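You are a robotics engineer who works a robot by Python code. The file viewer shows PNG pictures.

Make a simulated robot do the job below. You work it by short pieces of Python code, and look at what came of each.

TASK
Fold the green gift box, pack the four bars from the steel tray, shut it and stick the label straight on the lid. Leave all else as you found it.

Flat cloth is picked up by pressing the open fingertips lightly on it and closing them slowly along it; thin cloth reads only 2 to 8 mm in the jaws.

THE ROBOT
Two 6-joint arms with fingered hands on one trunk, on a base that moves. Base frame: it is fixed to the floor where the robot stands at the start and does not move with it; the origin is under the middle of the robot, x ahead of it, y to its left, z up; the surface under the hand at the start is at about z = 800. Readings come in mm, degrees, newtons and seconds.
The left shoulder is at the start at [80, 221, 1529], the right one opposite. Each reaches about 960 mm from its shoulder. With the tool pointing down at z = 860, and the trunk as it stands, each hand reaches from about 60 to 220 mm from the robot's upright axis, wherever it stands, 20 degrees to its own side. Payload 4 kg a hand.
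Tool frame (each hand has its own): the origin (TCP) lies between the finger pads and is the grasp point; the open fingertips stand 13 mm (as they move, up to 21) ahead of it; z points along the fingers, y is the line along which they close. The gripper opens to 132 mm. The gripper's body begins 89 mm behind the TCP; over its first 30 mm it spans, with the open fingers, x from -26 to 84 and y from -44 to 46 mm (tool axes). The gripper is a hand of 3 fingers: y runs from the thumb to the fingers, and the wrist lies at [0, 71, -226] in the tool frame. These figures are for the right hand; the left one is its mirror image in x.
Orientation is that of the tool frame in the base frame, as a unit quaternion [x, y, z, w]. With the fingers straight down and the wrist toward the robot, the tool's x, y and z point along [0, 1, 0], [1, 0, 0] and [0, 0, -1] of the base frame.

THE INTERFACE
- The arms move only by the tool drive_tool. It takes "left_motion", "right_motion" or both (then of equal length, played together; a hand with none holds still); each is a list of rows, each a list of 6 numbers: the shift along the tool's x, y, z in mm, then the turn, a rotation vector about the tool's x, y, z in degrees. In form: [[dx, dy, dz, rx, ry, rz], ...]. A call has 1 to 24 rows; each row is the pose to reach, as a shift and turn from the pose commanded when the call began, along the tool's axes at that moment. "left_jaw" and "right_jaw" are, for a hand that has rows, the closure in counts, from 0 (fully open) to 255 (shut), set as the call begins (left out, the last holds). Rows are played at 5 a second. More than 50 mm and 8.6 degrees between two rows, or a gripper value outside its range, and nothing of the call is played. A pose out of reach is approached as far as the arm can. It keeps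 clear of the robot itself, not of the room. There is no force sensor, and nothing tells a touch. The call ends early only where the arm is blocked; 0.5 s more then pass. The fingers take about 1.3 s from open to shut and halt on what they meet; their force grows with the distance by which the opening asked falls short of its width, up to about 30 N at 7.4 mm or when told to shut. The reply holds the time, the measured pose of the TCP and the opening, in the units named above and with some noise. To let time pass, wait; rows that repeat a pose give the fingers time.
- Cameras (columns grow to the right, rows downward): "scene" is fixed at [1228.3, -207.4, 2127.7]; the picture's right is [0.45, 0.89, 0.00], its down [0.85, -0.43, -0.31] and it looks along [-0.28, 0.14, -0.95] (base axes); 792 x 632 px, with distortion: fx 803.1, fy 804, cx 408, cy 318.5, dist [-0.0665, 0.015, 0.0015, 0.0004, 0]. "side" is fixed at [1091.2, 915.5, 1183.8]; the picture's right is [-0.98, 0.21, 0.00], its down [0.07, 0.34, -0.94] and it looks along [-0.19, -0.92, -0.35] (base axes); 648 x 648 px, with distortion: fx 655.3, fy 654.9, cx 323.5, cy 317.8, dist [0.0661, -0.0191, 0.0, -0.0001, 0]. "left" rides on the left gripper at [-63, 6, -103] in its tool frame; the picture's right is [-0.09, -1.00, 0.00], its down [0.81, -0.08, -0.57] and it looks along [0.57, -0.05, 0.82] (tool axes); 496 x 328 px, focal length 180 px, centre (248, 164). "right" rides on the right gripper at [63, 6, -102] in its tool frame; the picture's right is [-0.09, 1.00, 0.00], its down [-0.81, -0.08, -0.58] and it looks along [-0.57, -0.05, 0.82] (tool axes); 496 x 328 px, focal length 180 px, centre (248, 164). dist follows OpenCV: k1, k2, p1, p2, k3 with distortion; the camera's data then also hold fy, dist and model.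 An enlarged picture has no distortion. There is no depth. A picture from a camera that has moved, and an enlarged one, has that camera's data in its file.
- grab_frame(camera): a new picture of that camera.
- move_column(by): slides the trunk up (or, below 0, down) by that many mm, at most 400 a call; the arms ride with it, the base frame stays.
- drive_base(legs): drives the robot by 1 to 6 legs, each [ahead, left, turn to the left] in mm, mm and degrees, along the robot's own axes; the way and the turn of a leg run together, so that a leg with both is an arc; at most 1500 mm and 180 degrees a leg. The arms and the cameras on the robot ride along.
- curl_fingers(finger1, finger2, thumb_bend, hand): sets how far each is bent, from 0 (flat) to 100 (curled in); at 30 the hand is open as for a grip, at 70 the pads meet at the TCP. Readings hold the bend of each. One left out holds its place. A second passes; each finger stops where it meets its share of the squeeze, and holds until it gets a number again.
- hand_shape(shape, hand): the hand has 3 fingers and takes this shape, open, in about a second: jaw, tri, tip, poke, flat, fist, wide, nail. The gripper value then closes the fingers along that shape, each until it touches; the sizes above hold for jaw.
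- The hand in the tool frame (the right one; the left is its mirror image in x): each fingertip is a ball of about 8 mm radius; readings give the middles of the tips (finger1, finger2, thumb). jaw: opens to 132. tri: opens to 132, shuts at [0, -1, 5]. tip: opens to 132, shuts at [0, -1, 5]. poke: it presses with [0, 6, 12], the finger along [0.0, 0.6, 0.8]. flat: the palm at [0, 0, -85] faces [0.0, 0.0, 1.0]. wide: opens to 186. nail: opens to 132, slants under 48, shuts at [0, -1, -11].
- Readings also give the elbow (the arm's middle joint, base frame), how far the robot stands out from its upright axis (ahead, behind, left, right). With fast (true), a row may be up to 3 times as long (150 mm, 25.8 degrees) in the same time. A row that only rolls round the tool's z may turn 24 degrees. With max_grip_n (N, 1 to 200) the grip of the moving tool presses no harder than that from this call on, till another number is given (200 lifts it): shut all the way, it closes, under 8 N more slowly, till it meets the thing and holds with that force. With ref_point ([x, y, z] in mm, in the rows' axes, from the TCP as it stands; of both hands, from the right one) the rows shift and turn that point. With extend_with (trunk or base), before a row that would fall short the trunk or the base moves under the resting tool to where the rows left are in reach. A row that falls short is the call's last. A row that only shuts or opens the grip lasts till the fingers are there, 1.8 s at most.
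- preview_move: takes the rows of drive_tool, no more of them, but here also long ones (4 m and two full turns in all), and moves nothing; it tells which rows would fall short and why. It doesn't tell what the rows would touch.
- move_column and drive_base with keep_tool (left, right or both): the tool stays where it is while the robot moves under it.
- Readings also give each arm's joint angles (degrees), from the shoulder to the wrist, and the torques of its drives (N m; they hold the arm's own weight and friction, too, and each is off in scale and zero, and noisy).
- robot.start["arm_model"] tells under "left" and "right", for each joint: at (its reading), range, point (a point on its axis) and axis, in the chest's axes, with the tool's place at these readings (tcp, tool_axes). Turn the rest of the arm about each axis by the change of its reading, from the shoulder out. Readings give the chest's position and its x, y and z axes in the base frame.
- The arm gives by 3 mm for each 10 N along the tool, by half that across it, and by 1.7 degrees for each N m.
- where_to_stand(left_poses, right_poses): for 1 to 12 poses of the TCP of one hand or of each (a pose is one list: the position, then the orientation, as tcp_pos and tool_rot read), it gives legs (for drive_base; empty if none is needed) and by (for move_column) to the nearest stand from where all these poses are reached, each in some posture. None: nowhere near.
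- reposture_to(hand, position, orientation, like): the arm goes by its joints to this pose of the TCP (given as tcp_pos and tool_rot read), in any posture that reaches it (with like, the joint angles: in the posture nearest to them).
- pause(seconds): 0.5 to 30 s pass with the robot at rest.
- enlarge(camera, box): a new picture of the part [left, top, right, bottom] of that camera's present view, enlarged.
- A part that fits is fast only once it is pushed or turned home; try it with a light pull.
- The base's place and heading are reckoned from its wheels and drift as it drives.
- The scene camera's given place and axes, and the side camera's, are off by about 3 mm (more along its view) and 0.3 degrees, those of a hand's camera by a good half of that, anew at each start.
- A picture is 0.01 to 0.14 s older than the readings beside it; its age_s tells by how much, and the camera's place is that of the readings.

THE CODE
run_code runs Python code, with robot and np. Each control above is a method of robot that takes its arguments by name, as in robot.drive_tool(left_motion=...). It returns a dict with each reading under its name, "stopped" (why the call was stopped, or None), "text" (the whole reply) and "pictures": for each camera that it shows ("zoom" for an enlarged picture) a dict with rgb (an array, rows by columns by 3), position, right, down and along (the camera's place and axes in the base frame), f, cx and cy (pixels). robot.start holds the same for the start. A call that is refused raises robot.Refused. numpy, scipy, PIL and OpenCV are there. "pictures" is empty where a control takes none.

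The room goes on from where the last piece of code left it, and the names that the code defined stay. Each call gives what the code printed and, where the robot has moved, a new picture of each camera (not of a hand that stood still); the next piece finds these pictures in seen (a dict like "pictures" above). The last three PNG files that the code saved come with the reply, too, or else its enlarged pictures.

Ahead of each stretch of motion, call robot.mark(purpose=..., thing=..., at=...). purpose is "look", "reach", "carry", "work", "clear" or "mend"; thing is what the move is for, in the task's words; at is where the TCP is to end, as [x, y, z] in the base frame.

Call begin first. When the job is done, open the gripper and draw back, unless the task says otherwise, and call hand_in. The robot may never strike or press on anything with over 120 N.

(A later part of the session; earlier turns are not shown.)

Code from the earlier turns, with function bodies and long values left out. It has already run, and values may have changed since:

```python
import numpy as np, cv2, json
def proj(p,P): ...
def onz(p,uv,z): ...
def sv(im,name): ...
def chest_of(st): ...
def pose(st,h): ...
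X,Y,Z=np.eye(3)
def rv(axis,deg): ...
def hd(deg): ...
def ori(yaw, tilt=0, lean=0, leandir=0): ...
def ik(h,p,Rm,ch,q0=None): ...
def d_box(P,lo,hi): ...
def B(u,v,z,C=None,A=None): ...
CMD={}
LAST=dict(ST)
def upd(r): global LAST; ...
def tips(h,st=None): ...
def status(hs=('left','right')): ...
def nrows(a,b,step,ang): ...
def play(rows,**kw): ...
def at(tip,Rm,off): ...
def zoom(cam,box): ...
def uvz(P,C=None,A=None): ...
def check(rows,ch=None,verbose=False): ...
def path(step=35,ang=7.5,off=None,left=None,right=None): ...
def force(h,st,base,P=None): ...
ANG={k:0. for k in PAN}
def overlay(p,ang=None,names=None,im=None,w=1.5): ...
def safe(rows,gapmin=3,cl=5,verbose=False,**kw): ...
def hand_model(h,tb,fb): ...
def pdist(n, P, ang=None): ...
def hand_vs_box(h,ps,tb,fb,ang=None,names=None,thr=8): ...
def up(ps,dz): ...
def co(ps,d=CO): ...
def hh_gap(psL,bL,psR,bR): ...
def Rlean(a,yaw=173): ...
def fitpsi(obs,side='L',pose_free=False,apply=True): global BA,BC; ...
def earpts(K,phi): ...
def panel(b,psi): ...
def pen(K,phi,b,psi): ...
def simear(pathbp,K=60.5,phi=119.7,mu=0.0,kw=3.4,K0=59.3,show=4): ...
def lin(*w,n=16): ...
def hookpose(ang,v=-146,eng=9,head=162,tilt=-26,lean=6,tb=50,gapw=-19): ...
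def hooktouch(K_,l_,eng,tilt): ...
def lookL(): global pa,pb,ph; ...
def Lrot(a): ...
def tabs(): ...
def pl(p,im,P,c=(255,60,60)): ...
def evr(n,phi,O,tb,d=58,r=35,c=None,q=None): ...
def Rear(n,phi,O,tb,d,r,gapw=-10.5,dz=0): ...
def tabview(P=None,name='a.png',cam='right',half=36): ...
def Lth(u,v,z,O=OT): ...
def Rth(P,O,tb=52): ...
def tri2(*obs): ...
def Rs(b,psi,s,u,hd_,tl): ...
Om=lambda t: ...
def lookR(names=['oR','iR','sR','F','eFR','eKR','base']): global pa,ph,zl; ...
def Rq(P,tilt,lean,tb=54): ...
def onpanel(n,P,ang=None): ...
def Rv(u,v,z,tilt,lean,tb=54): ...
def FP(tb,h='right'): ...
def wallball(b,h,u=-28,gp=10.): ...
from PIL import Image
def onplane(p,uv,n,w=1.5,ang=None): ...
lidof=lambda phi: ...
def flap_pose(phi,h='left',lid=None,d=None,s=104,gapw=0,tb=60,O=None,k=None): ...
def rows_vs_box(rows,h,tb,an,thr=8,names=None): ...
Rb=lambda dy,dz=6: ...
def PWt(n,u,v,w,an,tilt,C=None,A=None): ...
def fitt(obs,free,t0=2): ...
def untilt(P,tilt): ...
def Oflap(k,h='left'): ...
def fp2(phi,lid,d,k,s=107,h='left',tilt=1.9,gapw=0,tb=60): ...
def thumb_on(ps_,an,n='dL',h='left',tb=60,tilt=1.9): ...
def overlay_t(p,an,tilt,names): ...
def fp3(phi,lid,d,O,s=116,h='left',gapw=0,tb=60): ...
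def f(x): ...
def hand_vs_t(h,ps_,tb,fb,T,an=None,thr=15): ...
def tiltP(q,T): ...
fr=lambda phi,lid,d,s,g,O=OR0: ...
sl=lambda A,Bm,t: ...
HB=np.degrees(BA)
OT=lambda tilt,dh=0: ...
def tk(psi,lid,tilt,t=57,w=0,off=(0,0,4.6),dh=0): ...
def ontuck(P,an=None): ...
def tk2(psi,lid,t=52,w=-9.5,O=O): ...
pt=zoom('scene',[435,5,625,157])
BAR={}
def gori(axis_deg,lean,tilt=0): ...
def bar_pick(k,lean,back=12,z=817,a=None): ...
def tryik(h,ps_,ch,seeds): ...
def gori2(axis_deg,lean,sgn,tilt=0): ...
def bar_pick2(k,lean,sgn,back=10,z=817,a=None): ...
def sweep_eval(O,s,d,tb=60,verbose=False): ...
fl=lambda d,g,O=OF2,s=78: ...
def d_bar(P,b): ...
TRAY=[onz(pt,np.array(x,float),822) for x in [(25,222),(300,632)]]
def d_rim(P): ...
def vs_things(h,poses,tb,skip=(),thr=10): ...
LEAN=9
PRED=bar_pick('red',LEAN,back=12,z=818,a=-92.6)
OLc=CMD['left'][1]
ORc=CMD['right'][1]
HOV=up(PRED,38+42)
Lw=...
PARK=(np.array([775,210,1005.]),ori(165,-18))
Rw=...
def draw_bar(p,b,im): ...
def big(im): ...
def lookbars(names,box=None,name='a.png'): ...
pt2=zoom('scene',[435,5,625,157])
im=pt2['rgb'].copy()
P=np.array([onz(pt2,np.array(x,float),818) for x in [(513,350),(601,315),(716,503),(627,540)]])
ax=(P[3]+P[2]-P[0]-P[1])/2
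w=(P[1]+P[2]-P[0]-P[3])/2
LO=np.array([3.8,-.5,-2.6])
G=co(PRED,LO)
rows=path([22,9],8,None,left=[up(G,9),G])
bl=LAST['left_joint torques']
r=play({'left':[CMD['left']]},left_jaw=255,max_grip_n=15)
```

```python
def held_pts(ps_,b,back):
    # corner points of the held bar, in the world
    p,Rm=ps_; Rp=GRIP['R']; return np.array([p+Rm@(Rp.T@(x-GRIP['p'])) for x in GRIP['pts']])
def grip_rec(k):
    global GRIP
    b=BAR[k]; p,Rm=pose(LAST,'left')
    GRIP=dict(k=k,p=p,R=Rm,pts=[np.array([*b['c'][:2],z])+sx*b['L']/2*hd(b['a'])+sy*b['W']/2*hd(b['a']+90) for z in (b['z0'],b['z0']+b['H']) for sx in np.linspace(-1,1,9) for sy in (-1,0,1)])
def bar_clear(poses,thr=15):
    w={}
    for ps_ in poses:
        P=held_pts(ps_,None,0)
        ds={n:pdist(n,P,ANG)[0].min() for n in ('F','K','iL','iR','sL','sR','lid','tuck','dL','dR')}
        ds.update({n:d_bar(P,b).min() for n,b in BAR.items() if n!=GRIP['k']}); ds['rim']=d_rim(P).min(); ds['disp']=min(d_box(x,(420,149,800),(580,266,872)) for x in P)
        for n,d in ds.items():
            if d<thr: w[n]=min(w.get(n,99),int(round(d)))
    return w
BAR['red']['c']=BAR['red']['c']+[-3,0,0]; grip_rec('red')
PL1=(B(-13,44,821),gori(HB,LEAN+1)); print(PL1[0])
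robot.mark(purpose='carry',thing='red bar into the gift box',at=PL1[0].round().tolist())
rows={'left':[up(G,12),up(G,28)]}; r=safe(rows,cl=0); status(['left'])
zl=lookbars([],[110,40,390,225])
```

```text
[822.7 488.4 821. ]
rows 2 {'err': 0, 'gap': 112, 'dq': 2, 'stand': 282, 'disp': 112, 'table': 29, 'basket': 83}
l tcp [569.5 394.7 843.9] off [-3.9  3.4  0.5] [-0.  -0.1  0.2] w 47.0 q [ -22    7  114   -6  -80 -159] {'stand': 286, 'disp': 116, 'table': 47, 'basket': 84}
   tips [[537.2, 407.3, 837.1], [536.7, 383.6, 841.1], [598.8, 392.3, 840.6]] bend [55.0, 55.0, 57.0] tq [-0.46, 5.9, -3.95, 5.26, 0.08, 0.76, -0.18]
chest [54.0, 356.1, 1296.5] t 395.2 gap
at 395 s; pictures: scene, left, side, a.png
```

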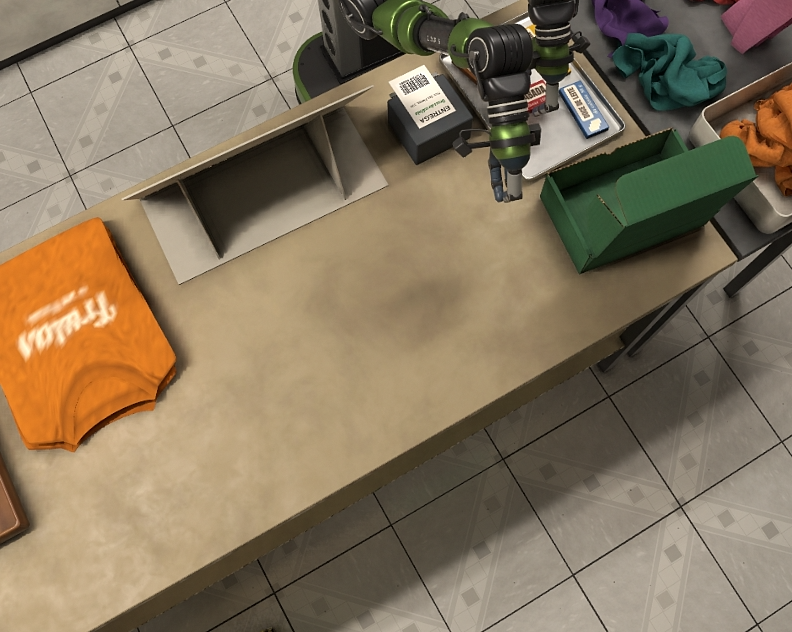

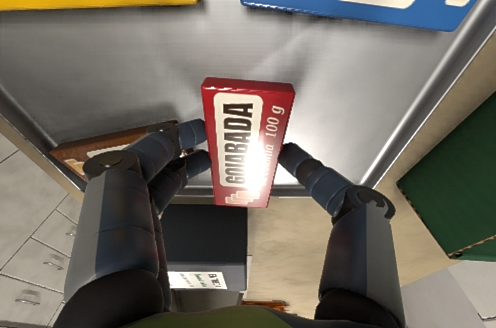

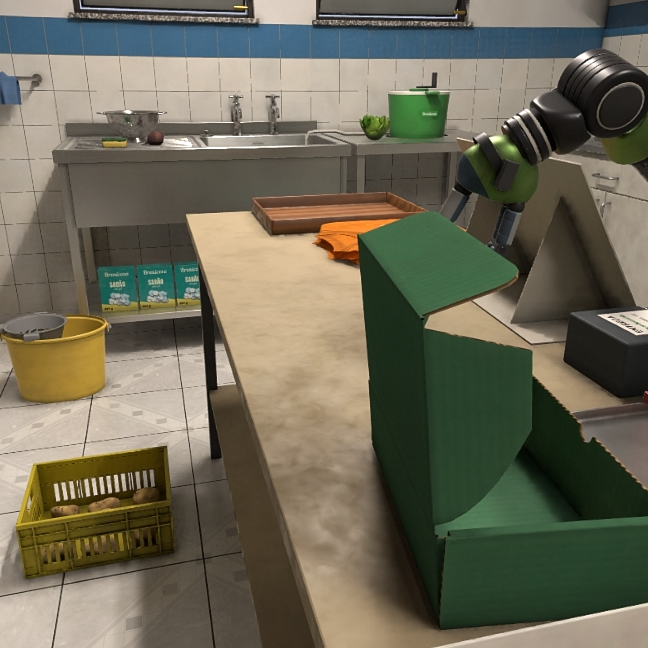

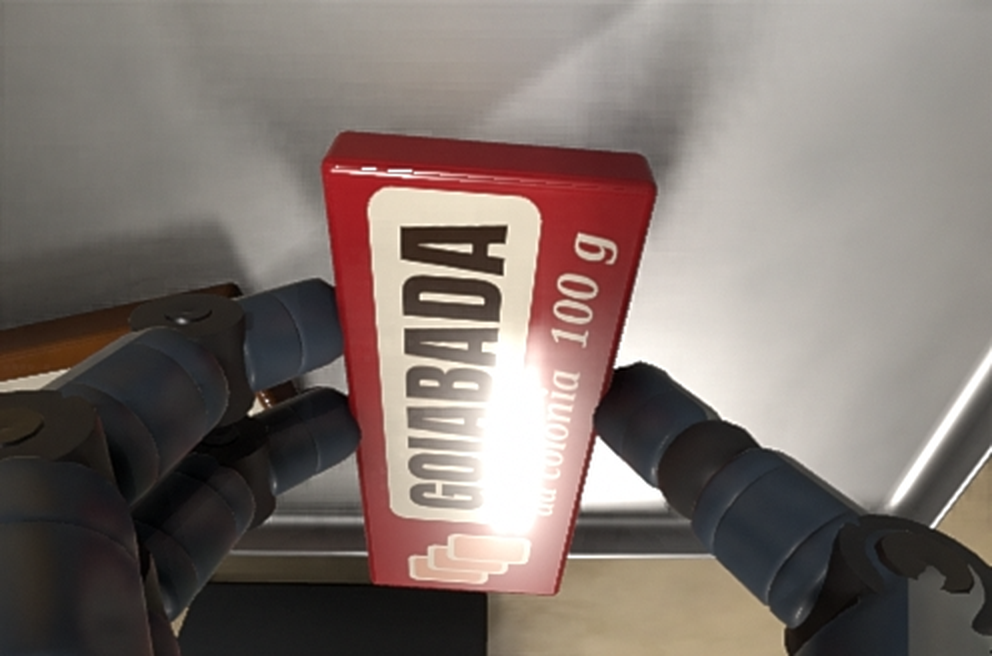

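```python
def carry_rows(PL,via,zstop=850):
    O0=CMD['left'][1]; W=[(np.array(p,float),sl(O0,PL[1],t)) for p,t in via]
    W+=[(PL[0]+[-14,0,0]+np.array([0,0,917-PL[0][2]]),PL[1]),(PL[0]+[-2,0,0]+np.array([0,0,900-PL[0][2]]),PL[1]),(np.array([*PL[0][:2],zstop]),PL[1])]
    return path([40]*len(via)+[42,24,26],8.4,None,left=W)
rows=carry_rows(PL1,[((588,412,884),.22),((645,450,916),.58),((730,480,921),.9)])
c=bar_clear(rows['left']); hb=rows_vs_box(rows,'left',56,ANG,thr=14); print(c,hb,vs_things('left',rows['left'],56,skip=('red',)),hand_vs_box('left',PL1,53,53,ANG,thr=14))
assert min([*c.values(),*hb.values(),99])>=5
r=safe(rows); status(['left']); print(uvz(pose(LAST,'left')[0][None]), uvz(held_pts(pose(LAST,'left'),0,0))[[0,2,24,26]].round())
ph=robot.grab_frame(camera='left')['pictures']['left']; sv(big(overlay(ph,names=['base','sL','sR'])),'a.png')
```

```text
{} {'thumb/sL': 13, 'thumb/iL': 12} {} {'thumb/table': 9, 'thumb/base': 6, 'thumb/eFL': 10, 'thumb/oL': 14, 'thumb/sL': 12, 'thumb/iL': 8, 'fing/table': 6, 'fing/base': 3}
rows 16 {'err': 0, 'gap': 47, 'dq': 15, 'stand': 277, 'disp': 119, 'table': 59, 'basket': 65}
l tcp [820.7 489.3 856.3] off [-2.   0.9  6.3] [ 0.1  0.  -0. ] w 46.9 q [-14  51  44 -41 -92 -80] {'stand': 339, 'disp': 252, 'table': 83, 'basket': 117}
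   tips [[806.9, 457.6, 849.3], [830.5, 456.1, 853.7], [823.5, 519.3, 854.1]] bend [55.0, 56.0, 57.0] tq [0.43, 15.19, -3.9, 5.86, -0.53, 0.16, -0.2]
chest [55.1, 355.7, 1295.1] t 399.5 gap 
[[-15.1  44.7 856.3]] [[ 53.  66. 839.]
 [ 53.  20. 839.]
 [-56.  67. 837.]
 [-56.  20. 837.]]
at 399 s; pictures: scene, left, side, a.png
```

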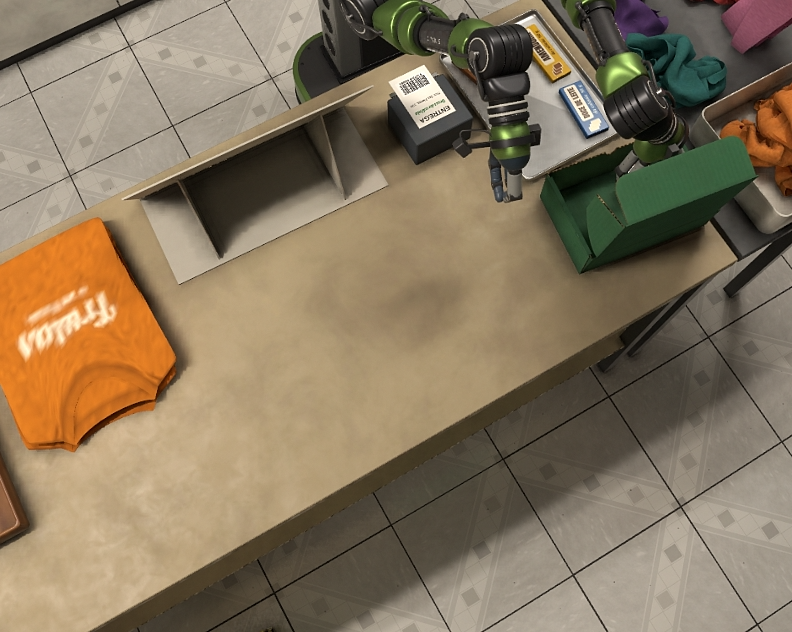

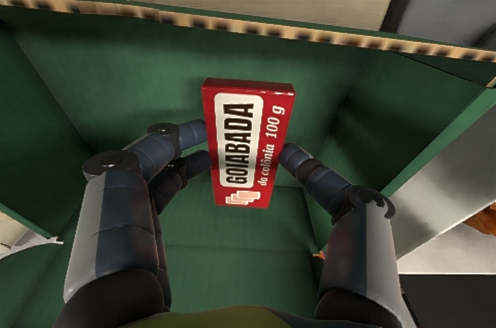

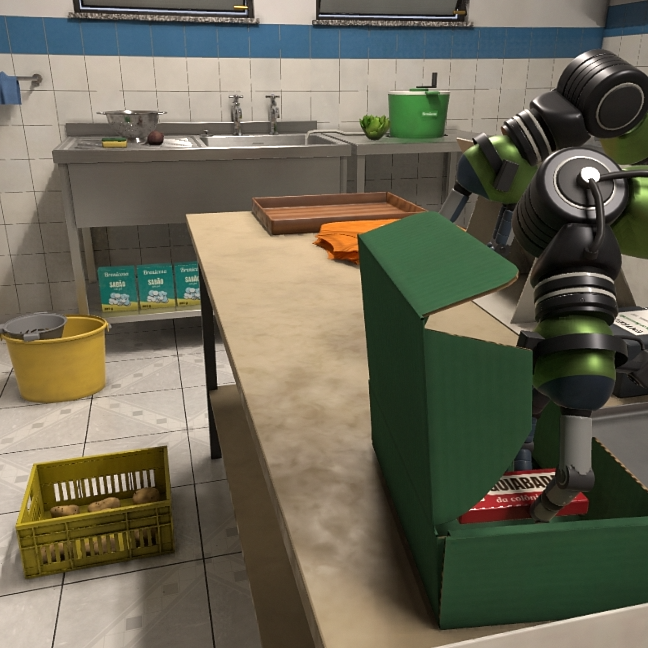

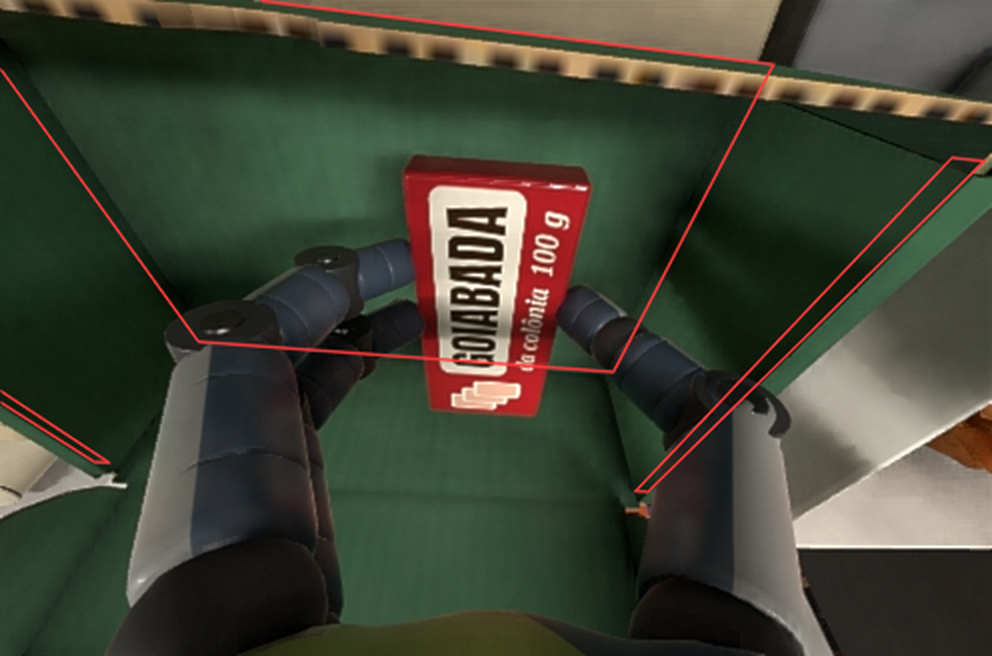

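```python
bl=LAST['left_joint torques']; off=pose(LAST,'left')[0]-CMD['left'][0]
D=(np.array([*(PL1[0][:2]-off[:2]),821.3-off[2]]),PL1[1])
rows=path([15,6],8,None,left=[up(D,6),D]); r=safe(rows,cl=0); print(pose(LAST,'left')[0],force('left',LAST,bl)); print(uvz(held_pts(pose(LAST,'left'),0,0))[[0,2,24,26]].round(1))
zl=lookbars([],[110,40,390,225])
```

```text
rows 3 {'err': 0, 'gap': 109, 'dq': 7, 'stand': 339, 'disp': 236, 'table': 42, 'basket': 103}
[821.4 486.9 819.8] (array([ 0.3,  0.2, -0.6]), array([ 1.1, -0.6,  0.6,  0.1, -0. ,  0. ]))
[[ 54.   64.  802.4]
 [ 53.8  17.7 802.1]
 [-54.8  64.3 800.7]
 [-54.9  18.1 800.4]]
at 400 s; pictures: scene, left, side, a.png
```

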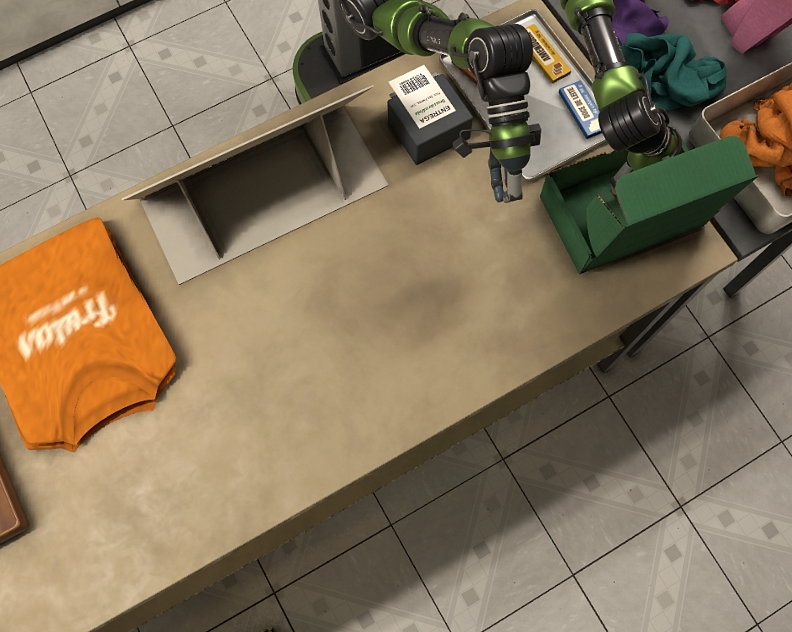

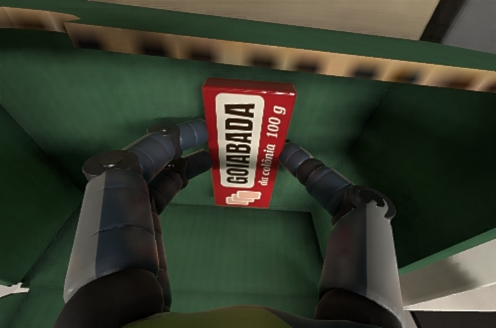

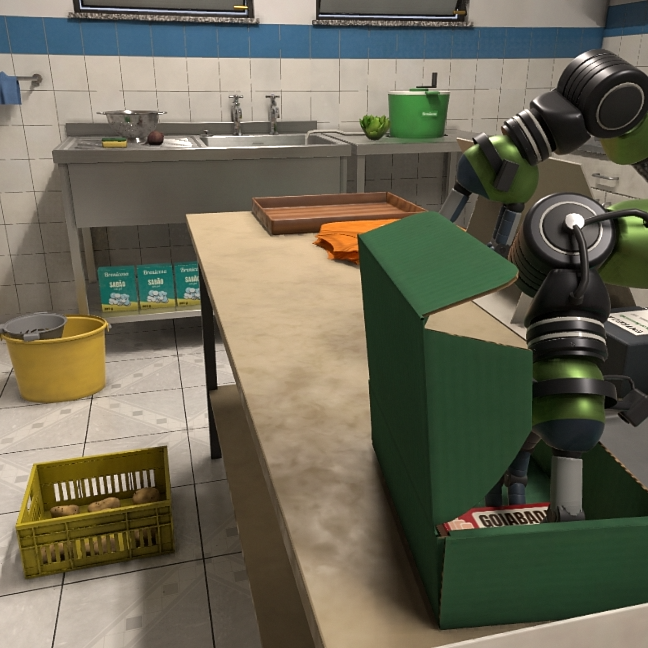

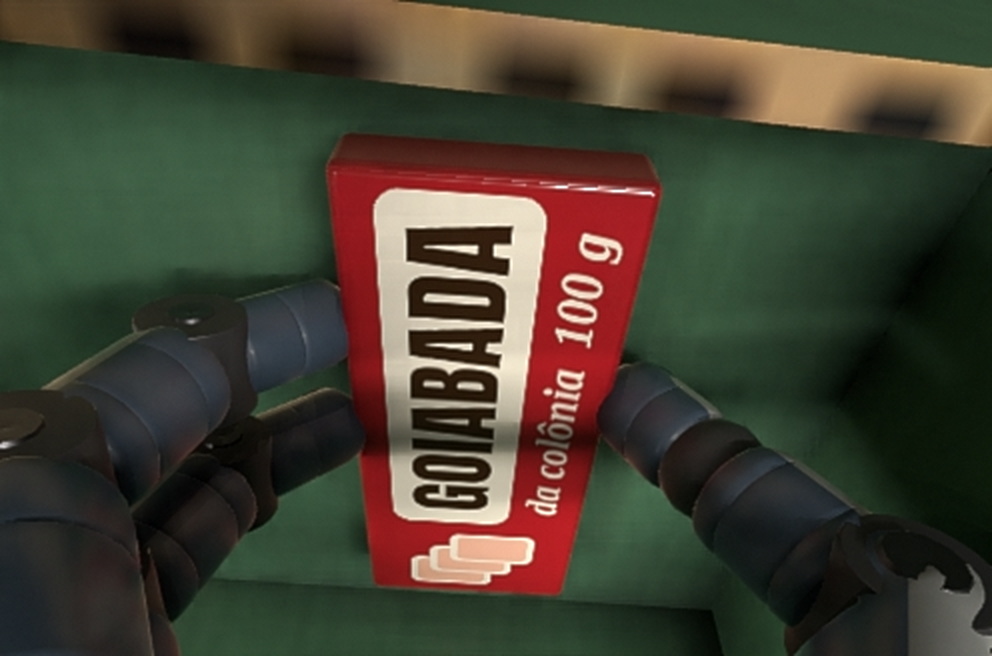

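```python
pt3=zoom('scene',[500,0,640,112]); im=pt3['rgb'].copy()
for n in ('blue','yellow'): draw_bar(pt3,BAR[n],im)
for y,col in ((520,(255,0,0)),(530,(0,255,0)),(540,(0,0,255))):
    cv2.polylines(im,[np.round(proj(pt3,[[x,y,822] for x in np.linspace(400,700,10)])*8).astype(np.int32)],False,col,1,cv2.LINE_AA,3)
sv(im,'a.png'); sv(pt3['rgb'],'b.png')
```

```text
at 400 s; pictures: a.png, b.png
```

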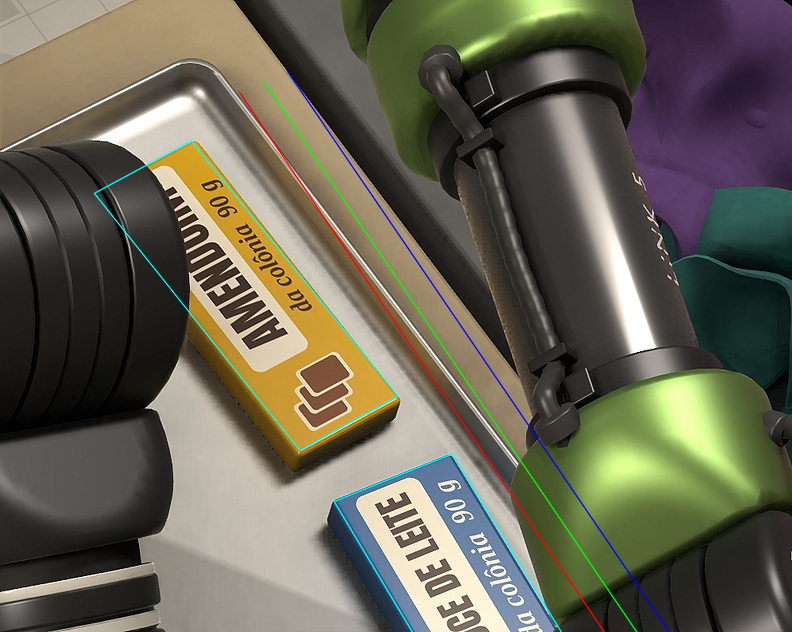

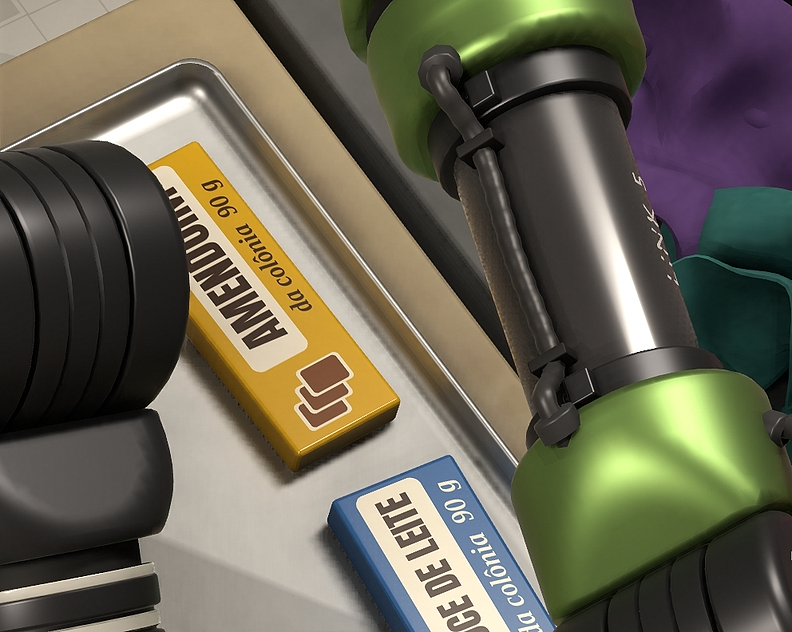

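```python
Pc=held_pts(pose(LAST,'left'),0,0).mean(0); BAR['red'].update(c=Pc,a=HB,z0=802.5); print(uvz(Pc[None]))
PB=bar_pick('blue',8,back=14,z=820); HOV=up(co(PB,np.array([0,-3,0.])),38); O0=CMD['left'][1]
W=[up(CMD['left'],45),(B(-24,44,906),O0),(np.array([752,490,918.]),sl(O0,HOV[1],.3)),(np.array([680,486,905.]),sl(O0,HOV[1],.7)),HOV]
rows=path([24,32,40,42,32],8.4,None,left=W); hb=rows_vs_box({'left':rows['left'][1:]},'left',52,ANG,thr=14); print(hb,vs_things('left',rows['left'][1:],52))
check(rows,verbose=True)
```

```text
[[ -0.6  41.  809.4]]
{} {}
 0 | l e 0.0 dq  2 [-14  54  36 -41 -88 -77] [339, 247, 64, 111] gap 109
 1 | l e 0.0 dq  5 [-14  53  41 -41 -91 -79] [340, 258, 87, 122] gap 107
 2 | l e 0.0 dq  7 [-14  51  48 -41 -95 -83] [339, 263, 110, 134] gap 101
 3 | l e 0.0 dq  6 [-14  50  54 -42 -99 -86] [340, 260, 133, 148] gap 95
 4 | l e 0.0 dq 11 [ -15   45   65  -42 -104  -90] [327, 243, 139, 149] gap 82
 5 | l e 0.0 dq  9 [ -15   41   74  -44 -108  -93] [315, 232, 145, 129] gap 67
 6 | l e 0.0 dq  9 [ -16   35   83  -45 -112  -94] [299, 217, 113, 107] gap 55
 7 | l e 1.0 dq  8 [ -18   30   91  -46 -115  -95] [286, 196, 105, 89] gap 49
 8 | l e 4.1 dq  5 [ -18   26   95  -46 -115  -95] [277, 182, 90, 74] gap 56
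 9 | l e 6.4 dq  4 [ -19   21   99  -46 -115  -94] [272, 170, 73, 65] gap 69
10 | l e 7.9 dq  4 [ -20   17  102  -46 -115  -92] [270, 163, 57, 64] gap 86
rows 11 {'err': 7.9, 'gap': 49, 'dq': 11, 'stand': 270, 'disp': 163, 'table': 57, 'basket': 64}
at 400 s; pictures: none, as the robot has not moved
```

```python
b=BAR['blue']; PB=(np.array([*(b['c'][:2]-13*hd(b['a'])[:2]),819.5]),gori(b['a'],8,2))
HOV=(PB[0]+[4,-4,32],gori(b['a'],11,5)); OTr=gori(b['a'],14,7)
W=[up(CMD['left'],45),(B(-24,44,906),O0),(np.array([752,488,916.]),sl(O0,OTr,.7)),(np.array([680,484,900.]),OTr),HOV]
rows=path([24,32,40,42,32],8.4,None,left=W); hb=rows_vs_box({'left':rows['left'][1:]},'left',52,ANG,thr=14); vt=vs_things('left',rows['left'][1:],52); print(hb,vt)
print(ik('left',*PB,chest_of(LAST),np.array([-20,17,0,102,-46,-112,-92.])))
assert min([*hb.values(),*vt.values(),99])>=5 and check(rows)['err']<1
robot.mark(purpose='clear',thing='red bar in the gift box',at=W[1][0].round().tolist())
r=play({'left':[CMD['left']]},left_jaw=137); r=safe({'left':rows['left'][:4]})
zl=lookbars(['red'],None,'c.png')
robot.mark(purpose='reach',thing='blue bar on the steel tray',at=PB[0].round().tolist())
r=safe({'left':rows['left'][4:]}); status(['left'])
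zl=zoom('left',[170,20,420,185]); im=zl['rgb'].copy(); draw_bar(zl,BAR['blue'],im)
for y,col in ((525,(255,0,0)),(535,(0,255,0))): cv2.polylines(im,[np.round(proj(zl,[[x,y,822] for x in np.linspace(560,700,10)])*8).astype(np.int32)],False,col,1,cv2.LINE_AA,3)
sv(big(im),'a.png')
```

```text
{} {}
(array([ -19.2,   15.6,    0. ,   98.4,  -42.2, -112.5,  -88. ]), 7.848888708539316e-13)
rows 11 {'err': 0, 'gap': 71, 'dq': 13, 'stand': 286, 'disp': 165, 'table': 56, 'basket': 59}
rows 4 {'err': 0, 'gap': 96, 'dq': 7, 'stand': 339, 'disp': 247, 'table': 64, 'basket': 111}
rows 7 {'err': 0, 'gap': 71, 'dq': 11, 'stand': 286, 'disp': 165, 'table': 56, 'basket': 59}
l tcp [606.4 483.2 854.5] off [-3.8  0.1  3. ] [ 0.  -0.1  0.3] w 60.8 q [ -19   15  105  -41 -114  -89] {'stand': 286, 'disp': 164, 'table': 57, 'basket': 62}
   tips [[593.1, 445.0, 850.9], [617.5, 444.9, 855.6], [609.9, 521.6, 847.8]] bend [51.0, 52.0, 51.0] tq [-0.24, 7.17, -3.53, 4.33, -0.18, 0.34, -0.27]
chest [54.3, 355.3, 1294.9] t 404.9 gap
at 405 s; pictures: scene, left, side, c.png, a.png
```

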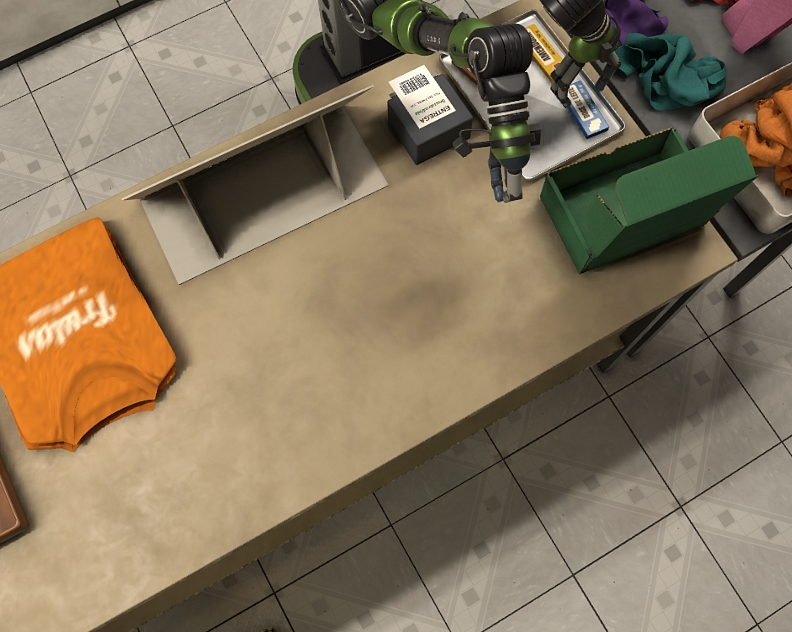

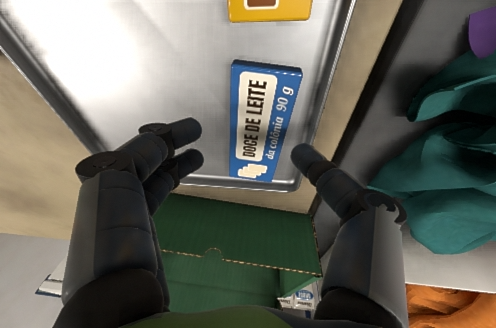

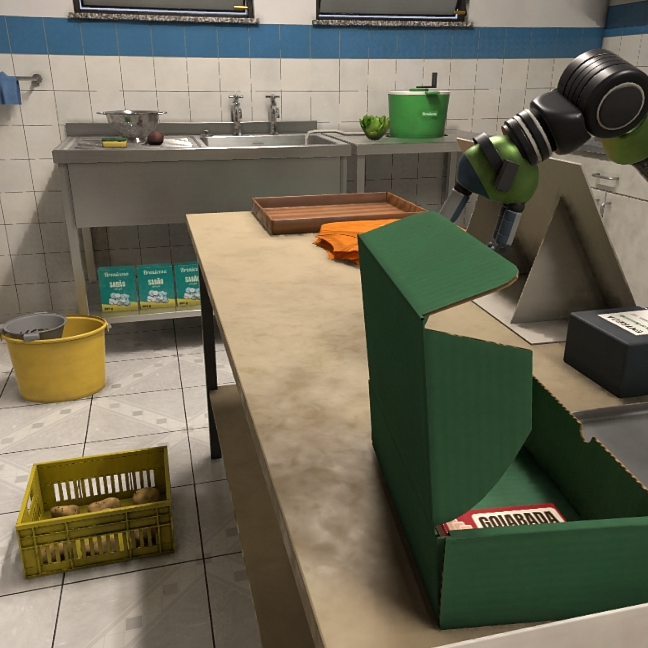

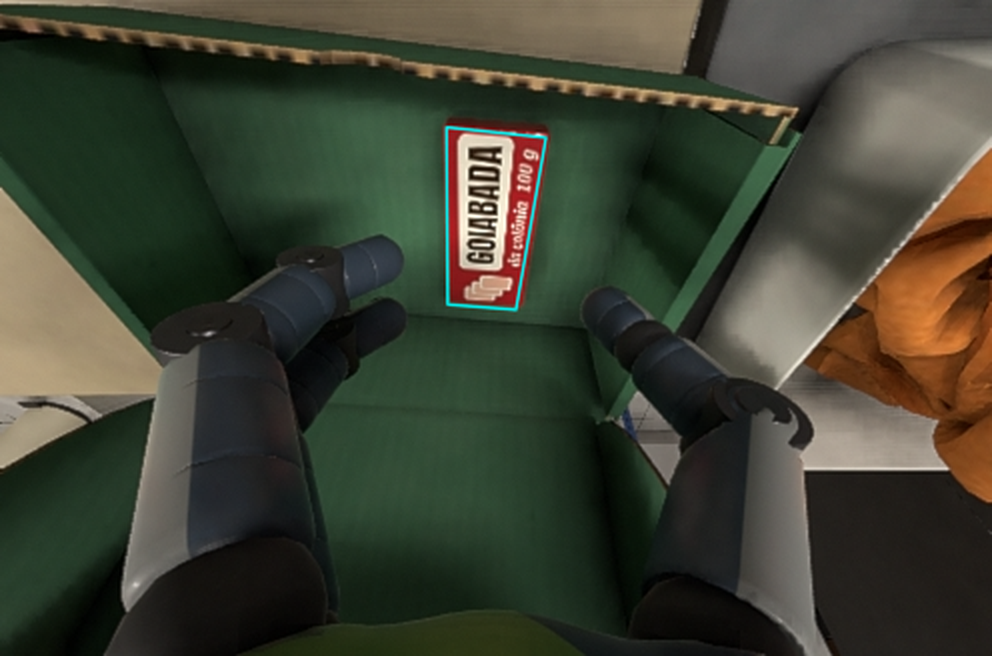

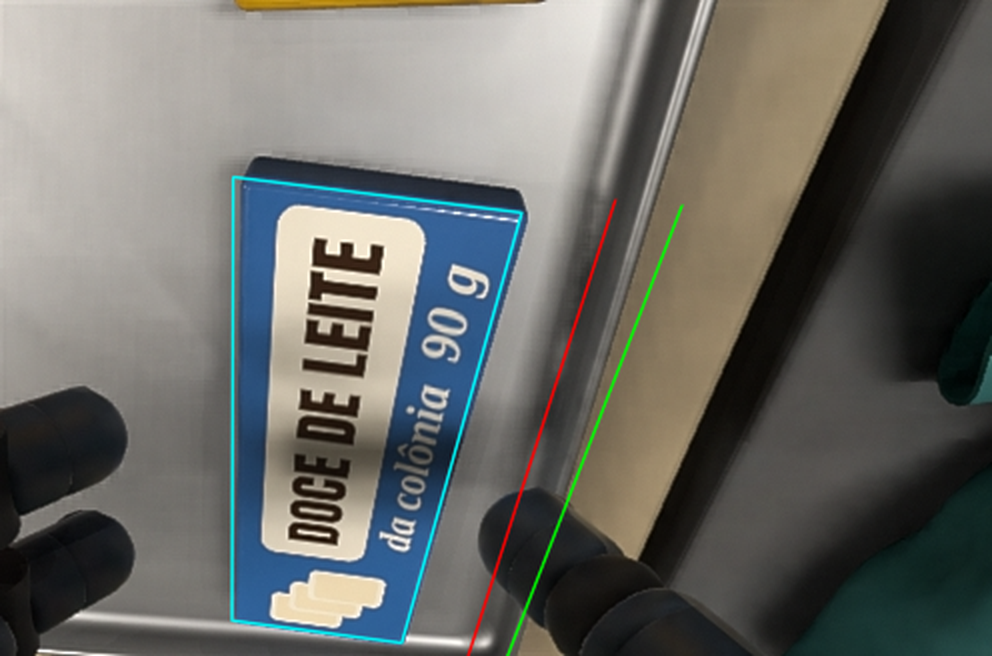

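```python
BAR['blue']['c']=BAR['blue']['c']+[0,0.5,0]; BAR['blue']['W']=46
pm=pose(LAST,'left'); tho=pm[1].T@(tips('left')[2]-pm[0]); print(tho)
LO=np.array([3.8,-.3,-3.])
Ga=at([607.5,518,828],PB[1],tho); Gb=at([607.5,517,821],PB[1],tho); G=at([607.5,513.5,814.3],PB[1],tho); print(G[0])
rows=path([14,8,8],8,None,left=[co(Ga,LO),co(Gb,LO),co(G,LO)]); G=co(G,LO)
robot.mark(purpose='reach',thing='blue bar on the steel tray',at=(G[0]-LO).round().tolist())
r=safe(rows,cl=0); print(pose(LAST,'left')[0],tips('left'))
r=play({'left':[CMD['left']]},left_jaw=255,max_grip_n=15); status(['left'])
zl=lookbars(['blue'],[110,40,390,225])
```

```text
[  0.7 -39.    3.6]
[604.5 474.7 819.1]
rows 4 {'err': 0, 'gap': 95, 'dq': 4, 'stand': 267, 'disp': 151, 'table': 19, 'basket': 62}
[604.4 474.6 820.5] [[591.  436.6 815.4]
 [615.5 436.3 819. ]
 [607.1 514.4 814.9]]
l tcp [603.4 474.4 819.6] off [-4.9 -0.   3.5] [ 0.2 -0.3 -0.2] w 45.8 q [ -21   16   98  -42 -113  -86] {'stand': 265, 'disp': 149, 'table': 21, 'basket': 66}
   tips [[590.1, 445.9, 814.7], [614.2, 446.0, 817.9], [605.8, 508.0, 814.8]] bend [57.0, 58.0, 54.0] tq [-0.32, 6.8, -4.48, 4.07, 0.02, 0.32, -0.28]
chest [54.0, 355.0, 1294.9] t 407.4 gap
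at 407 s; pictures: scene, left, side, a.png
```

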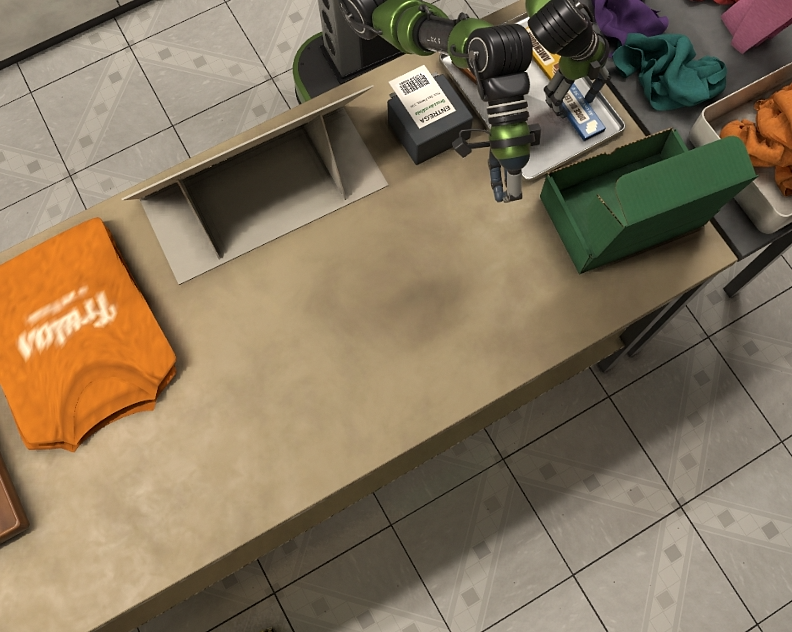

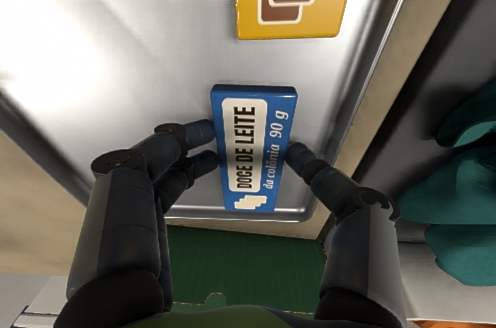

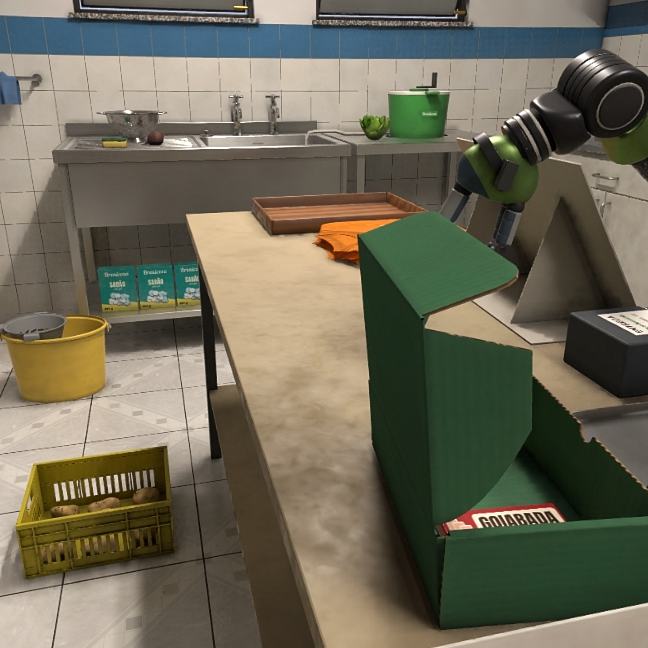

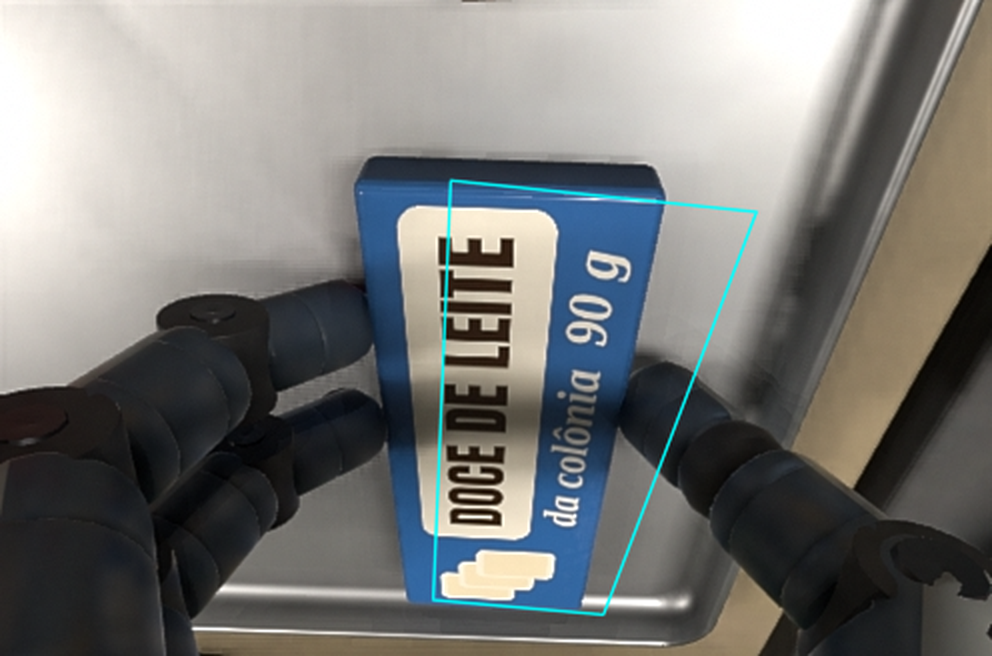

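```python
def set_bar(k,p,corners,sc=2,z=None):
    # corners: near-right, near-left, far-left, far-right
    z=BAR[k]['z0']+BAR[k]['H'] if z is None else z
    P=np.array([onz(p,(np.array(x,float)+.5)/sc-.5,z) for x in corners]); ax=(P[3]+P[2]-P[0]-P[1])/2; w=(P[1]+P[2]-P[0]-P[3])/2
    BAR[k].update(c=P.mean(0),a=np.degrees(np.arctan2(ax[1],ax[0]))); print(k,P.mean(0).round(1),round(BAR[k]['a'],1),np.linalg.norm(ax).round(1),np.linalg.norm(w).round(1))
def place_pose(k,C,a,z0,pitch=0):
    b=BAR[k]; Rw_=rv(Z,a-b['a']); Rw_=rv(hd(a-90),pitch)@Rw_; c0=np.array([*b['c'][:2],b['z0']])
    return np.array([*C[:2],z0])+Rw_@(GRIP['p']-c0),Rw_@GRIP['R']
set_bar('blue',zl,[(356,193),(664,203),(581,608),(408,602)]); grip_rec('blue')
PL2=place_pose('blue',BAR['red']['c'],HB,818.5,1); print(uvz(PL2[0][None]),hand_vs_box('left',PL2,54,54,ANG,thr=14),ik('left',*PL2,chest_of(LAST),np.array([-14,51,0,44,-41,-92,-80.])))
O0=CMD['left'][1]; OTr=gori(-3,15,7)
W=[up(G,14),(G[0]+[6,0,42],sl(O0,OTr,.7)),(np.array([650,478,908.]),OTr),(np.array([725,484,921.]),sl(OTr,PL2[1],.4)),(np.array([*PL2[0][:2]+[-14,0],917]),PL2[1]),(np.array([*PL2[0][:2],895]),PL2[1]),(np.array([*PL2[0][:2],856]),PL2[1])]
rows=path([14,28,36,42,42,26,22],8.4,None,left=W)
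c=bar_clear(rows['left'][1:]); hb=rows_vs_box(rows,'left',56,ANG,thr=14); print(c,hb); Wc=check(rows)
assert min([*c.values(),*hb.values(),99])>=5 and Wc['err']<1
robot.mark(purpose='carry',thing='blue bar into the gift box',at=PL2[0].round().tolist())
r=safe(rows,cl=0); status(['left']); print(uvz(held_pts(pose(LAST,'left'),0,0))[[0,2,24,26]].round())
zl=lookbars(['red'],[110,40,390,225])
```

```text
blue [619.7 476.8 818. ] 1.5 110.5 46.4
[[-17.2  39.  835.8]] {'thumb/sL': 12, 'thumb/iL': 11} (array([-13.4,  50.9,   0. ,  41.4, -38.9, -87.2, -82.3]), 7.171050894683064e-13)
{} {}
rows 13 {'err': 0, 'gap': 66, 'dq': 15, 'stand': 266, 'disp': 151, 'table': 33, 'basket': 61}
rows 13 {'err': 0, 'gap': 66, 'dq': 15, 'stand': 266, 'disp': 151, 'table': 33, 'basket': 61}
l tcp [815.3 484.5 859.5] off [-2.8  0.7  3.5] [-0.  -0.4  0.1] w 44.4 q [-14  49  49 -39 -91 -85] {'stand': 339, 'disp': 252, 'table': 87, 'basket': 115}
   tips [[799.1, 457.6, 854.3], [823.0, 455.1, 858.0], [820.2, 515.2, 856.0]] bend [58.0, 58.0, 55.0] tq [-0.78, 14.13, -3.89, 5.75, -0.57, 0.49, -0.16]
chest [56.1, 356.3, 1294.6] t 410.5 gap 
[[-59.  18. 841.]
 [-59.  64. 841.]
 [ 53.  19. 844.]
 [ 53.  65. 844.]]
at 411 s; pictures: scene, left, side, a.png
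```

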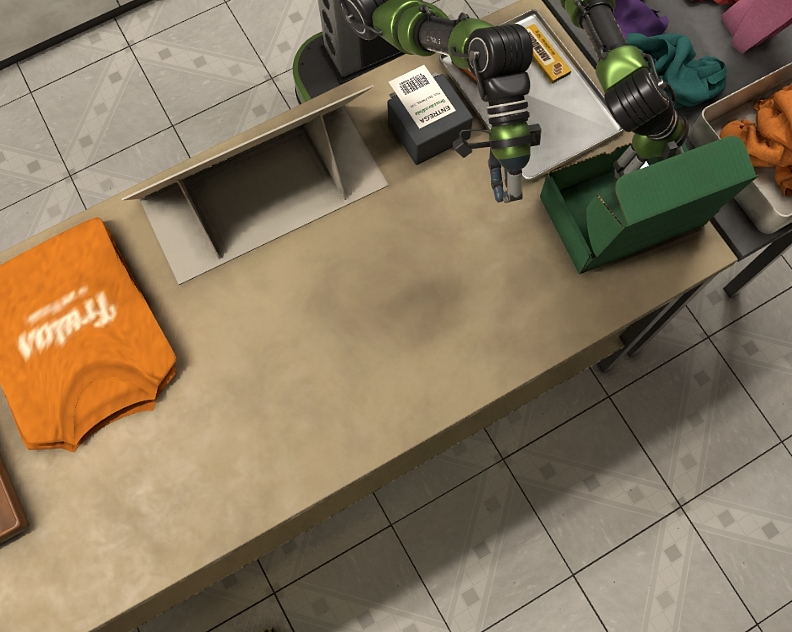

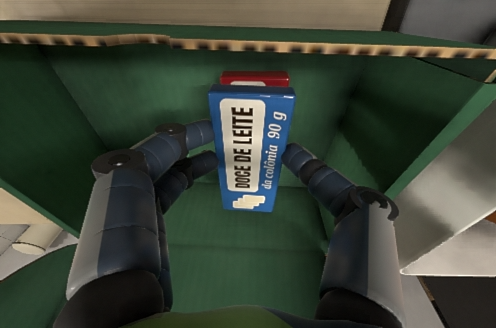

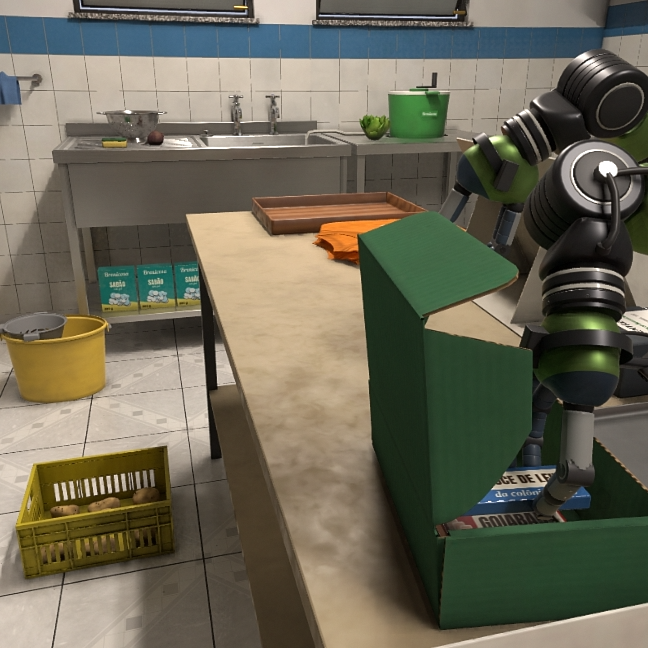

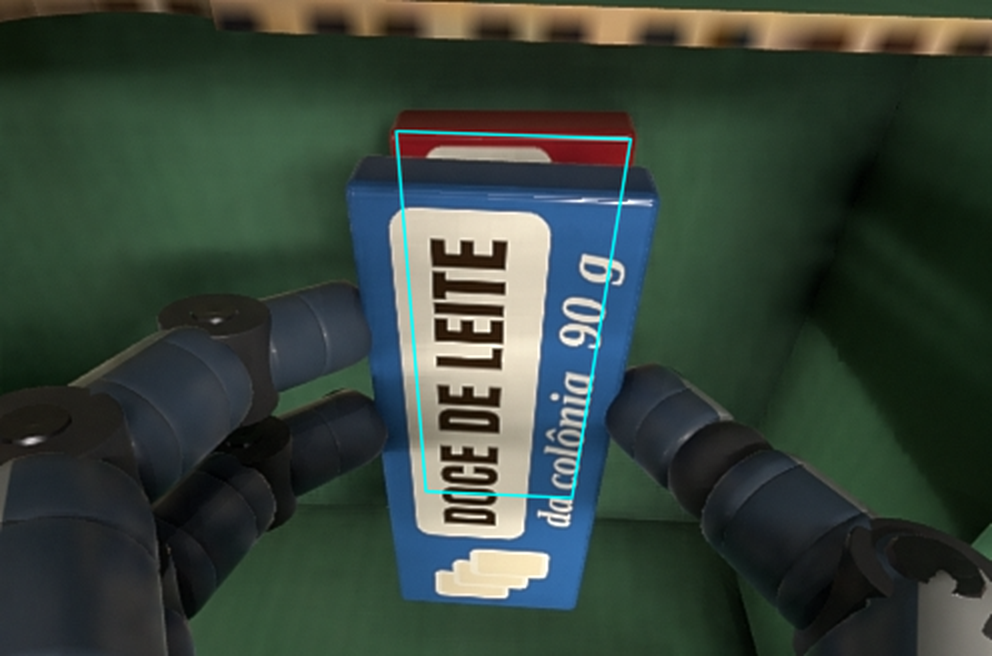

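```python
bl=LAST['left_joint torques']; D=(CMD['left'][0]+[2.5,-0.5,-24],CMD['left'][1])
rows=path([10,5],8,None,left=[up(D,5),D]); r=safe(rows,cl=0); print(pose(LAST,'left')[0],force('left',LAST,bl)); print(uvz(held_pts(pose(LAST,'left'),0,0))[[0,2,24,26]].round(1))
zl=lookbars(['red'],[110,40,390,225])
b=BAR['yellow']; PY=(np.array([*(b['c'][:2]-14*hd(b['a'])[:2]),820]),gori2(b['a'],7,1,0)); HOV=up(co(PY,np.array([0,-6,0.])),36)
h0=np.degrees(np.arctan2(D[1][1,1],D[1][0,1])); h1=b['a']+90; print(h0,h1)
from scipy.interpolate import PchipInterpolator
def turn_rows(T,N=26):
    P=PchipInterpolator([0,.12,.3,.6,.85,1],np.array([B(-24,42,906),[775,487,920],[715,490,925],[590,485,915],[490,478,885],HOV[0]]))
    out=[]
    for t in np.arange(1,N+1)/N:
        k=np.clip((t-.04)/.93,0,1); out.append((P(t),ori(h0+(h1-h0)*k,2*(1-k)+T*np.sin(np.pi*k)**1.0,9-2*k,0)))
    return out
for T in (20,28,36):
    rr=[up(D,25),up(D,50),(B(-24,42,906),D[1])]+turn_rows(T); W=check({'left':rr}); print(T,max(nrows(a,b_,49,8.55) for a,b_ in zip(rr,rr[1:])),rows_vs_box({'left':rr[1:]},'left',52,ANG,thr=14))
```

```text
rows 3 {'err': 0, 'gap': 110, 'dq': 5, 'stand': 342, 'disp': 244, 'table': 60, 'basket': 104}
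[817.9 483.7 836.1] (array([-0.5, -0.1,  0.3]), array([ 0.2, -1.4,  0.7,  0. ,  0. , -0. ]))
[[-56.6  17.7 817.6]
 [-56.7  63.7 817.5]
 [ 55.3  17.9 820.3]
 [ 55.2  63.9 820.2]]
-99.20270063872599 95.15237114259175
rows 29 {'err': 79.3, 'gap': 92, 'dq': 10, 'stand': 307, 'disp': 157, 'table': 58, 'basket': 44}
20 1 {}
rows 29 {'err': 57.6, 'gap': 92, 'dq': 10, 'stand': 303, 'disp': 156, 'table': 58, 'basket': 41}
28 2 {}
rows 29 {'err': 44.3, 'gap': 92, 'dq': 10, 'stand': 297, 'disp': 150, 'table': 58, 'basket': 39}
36 2 {}
at 411 s; pictures: scene, left, side, a.png
```

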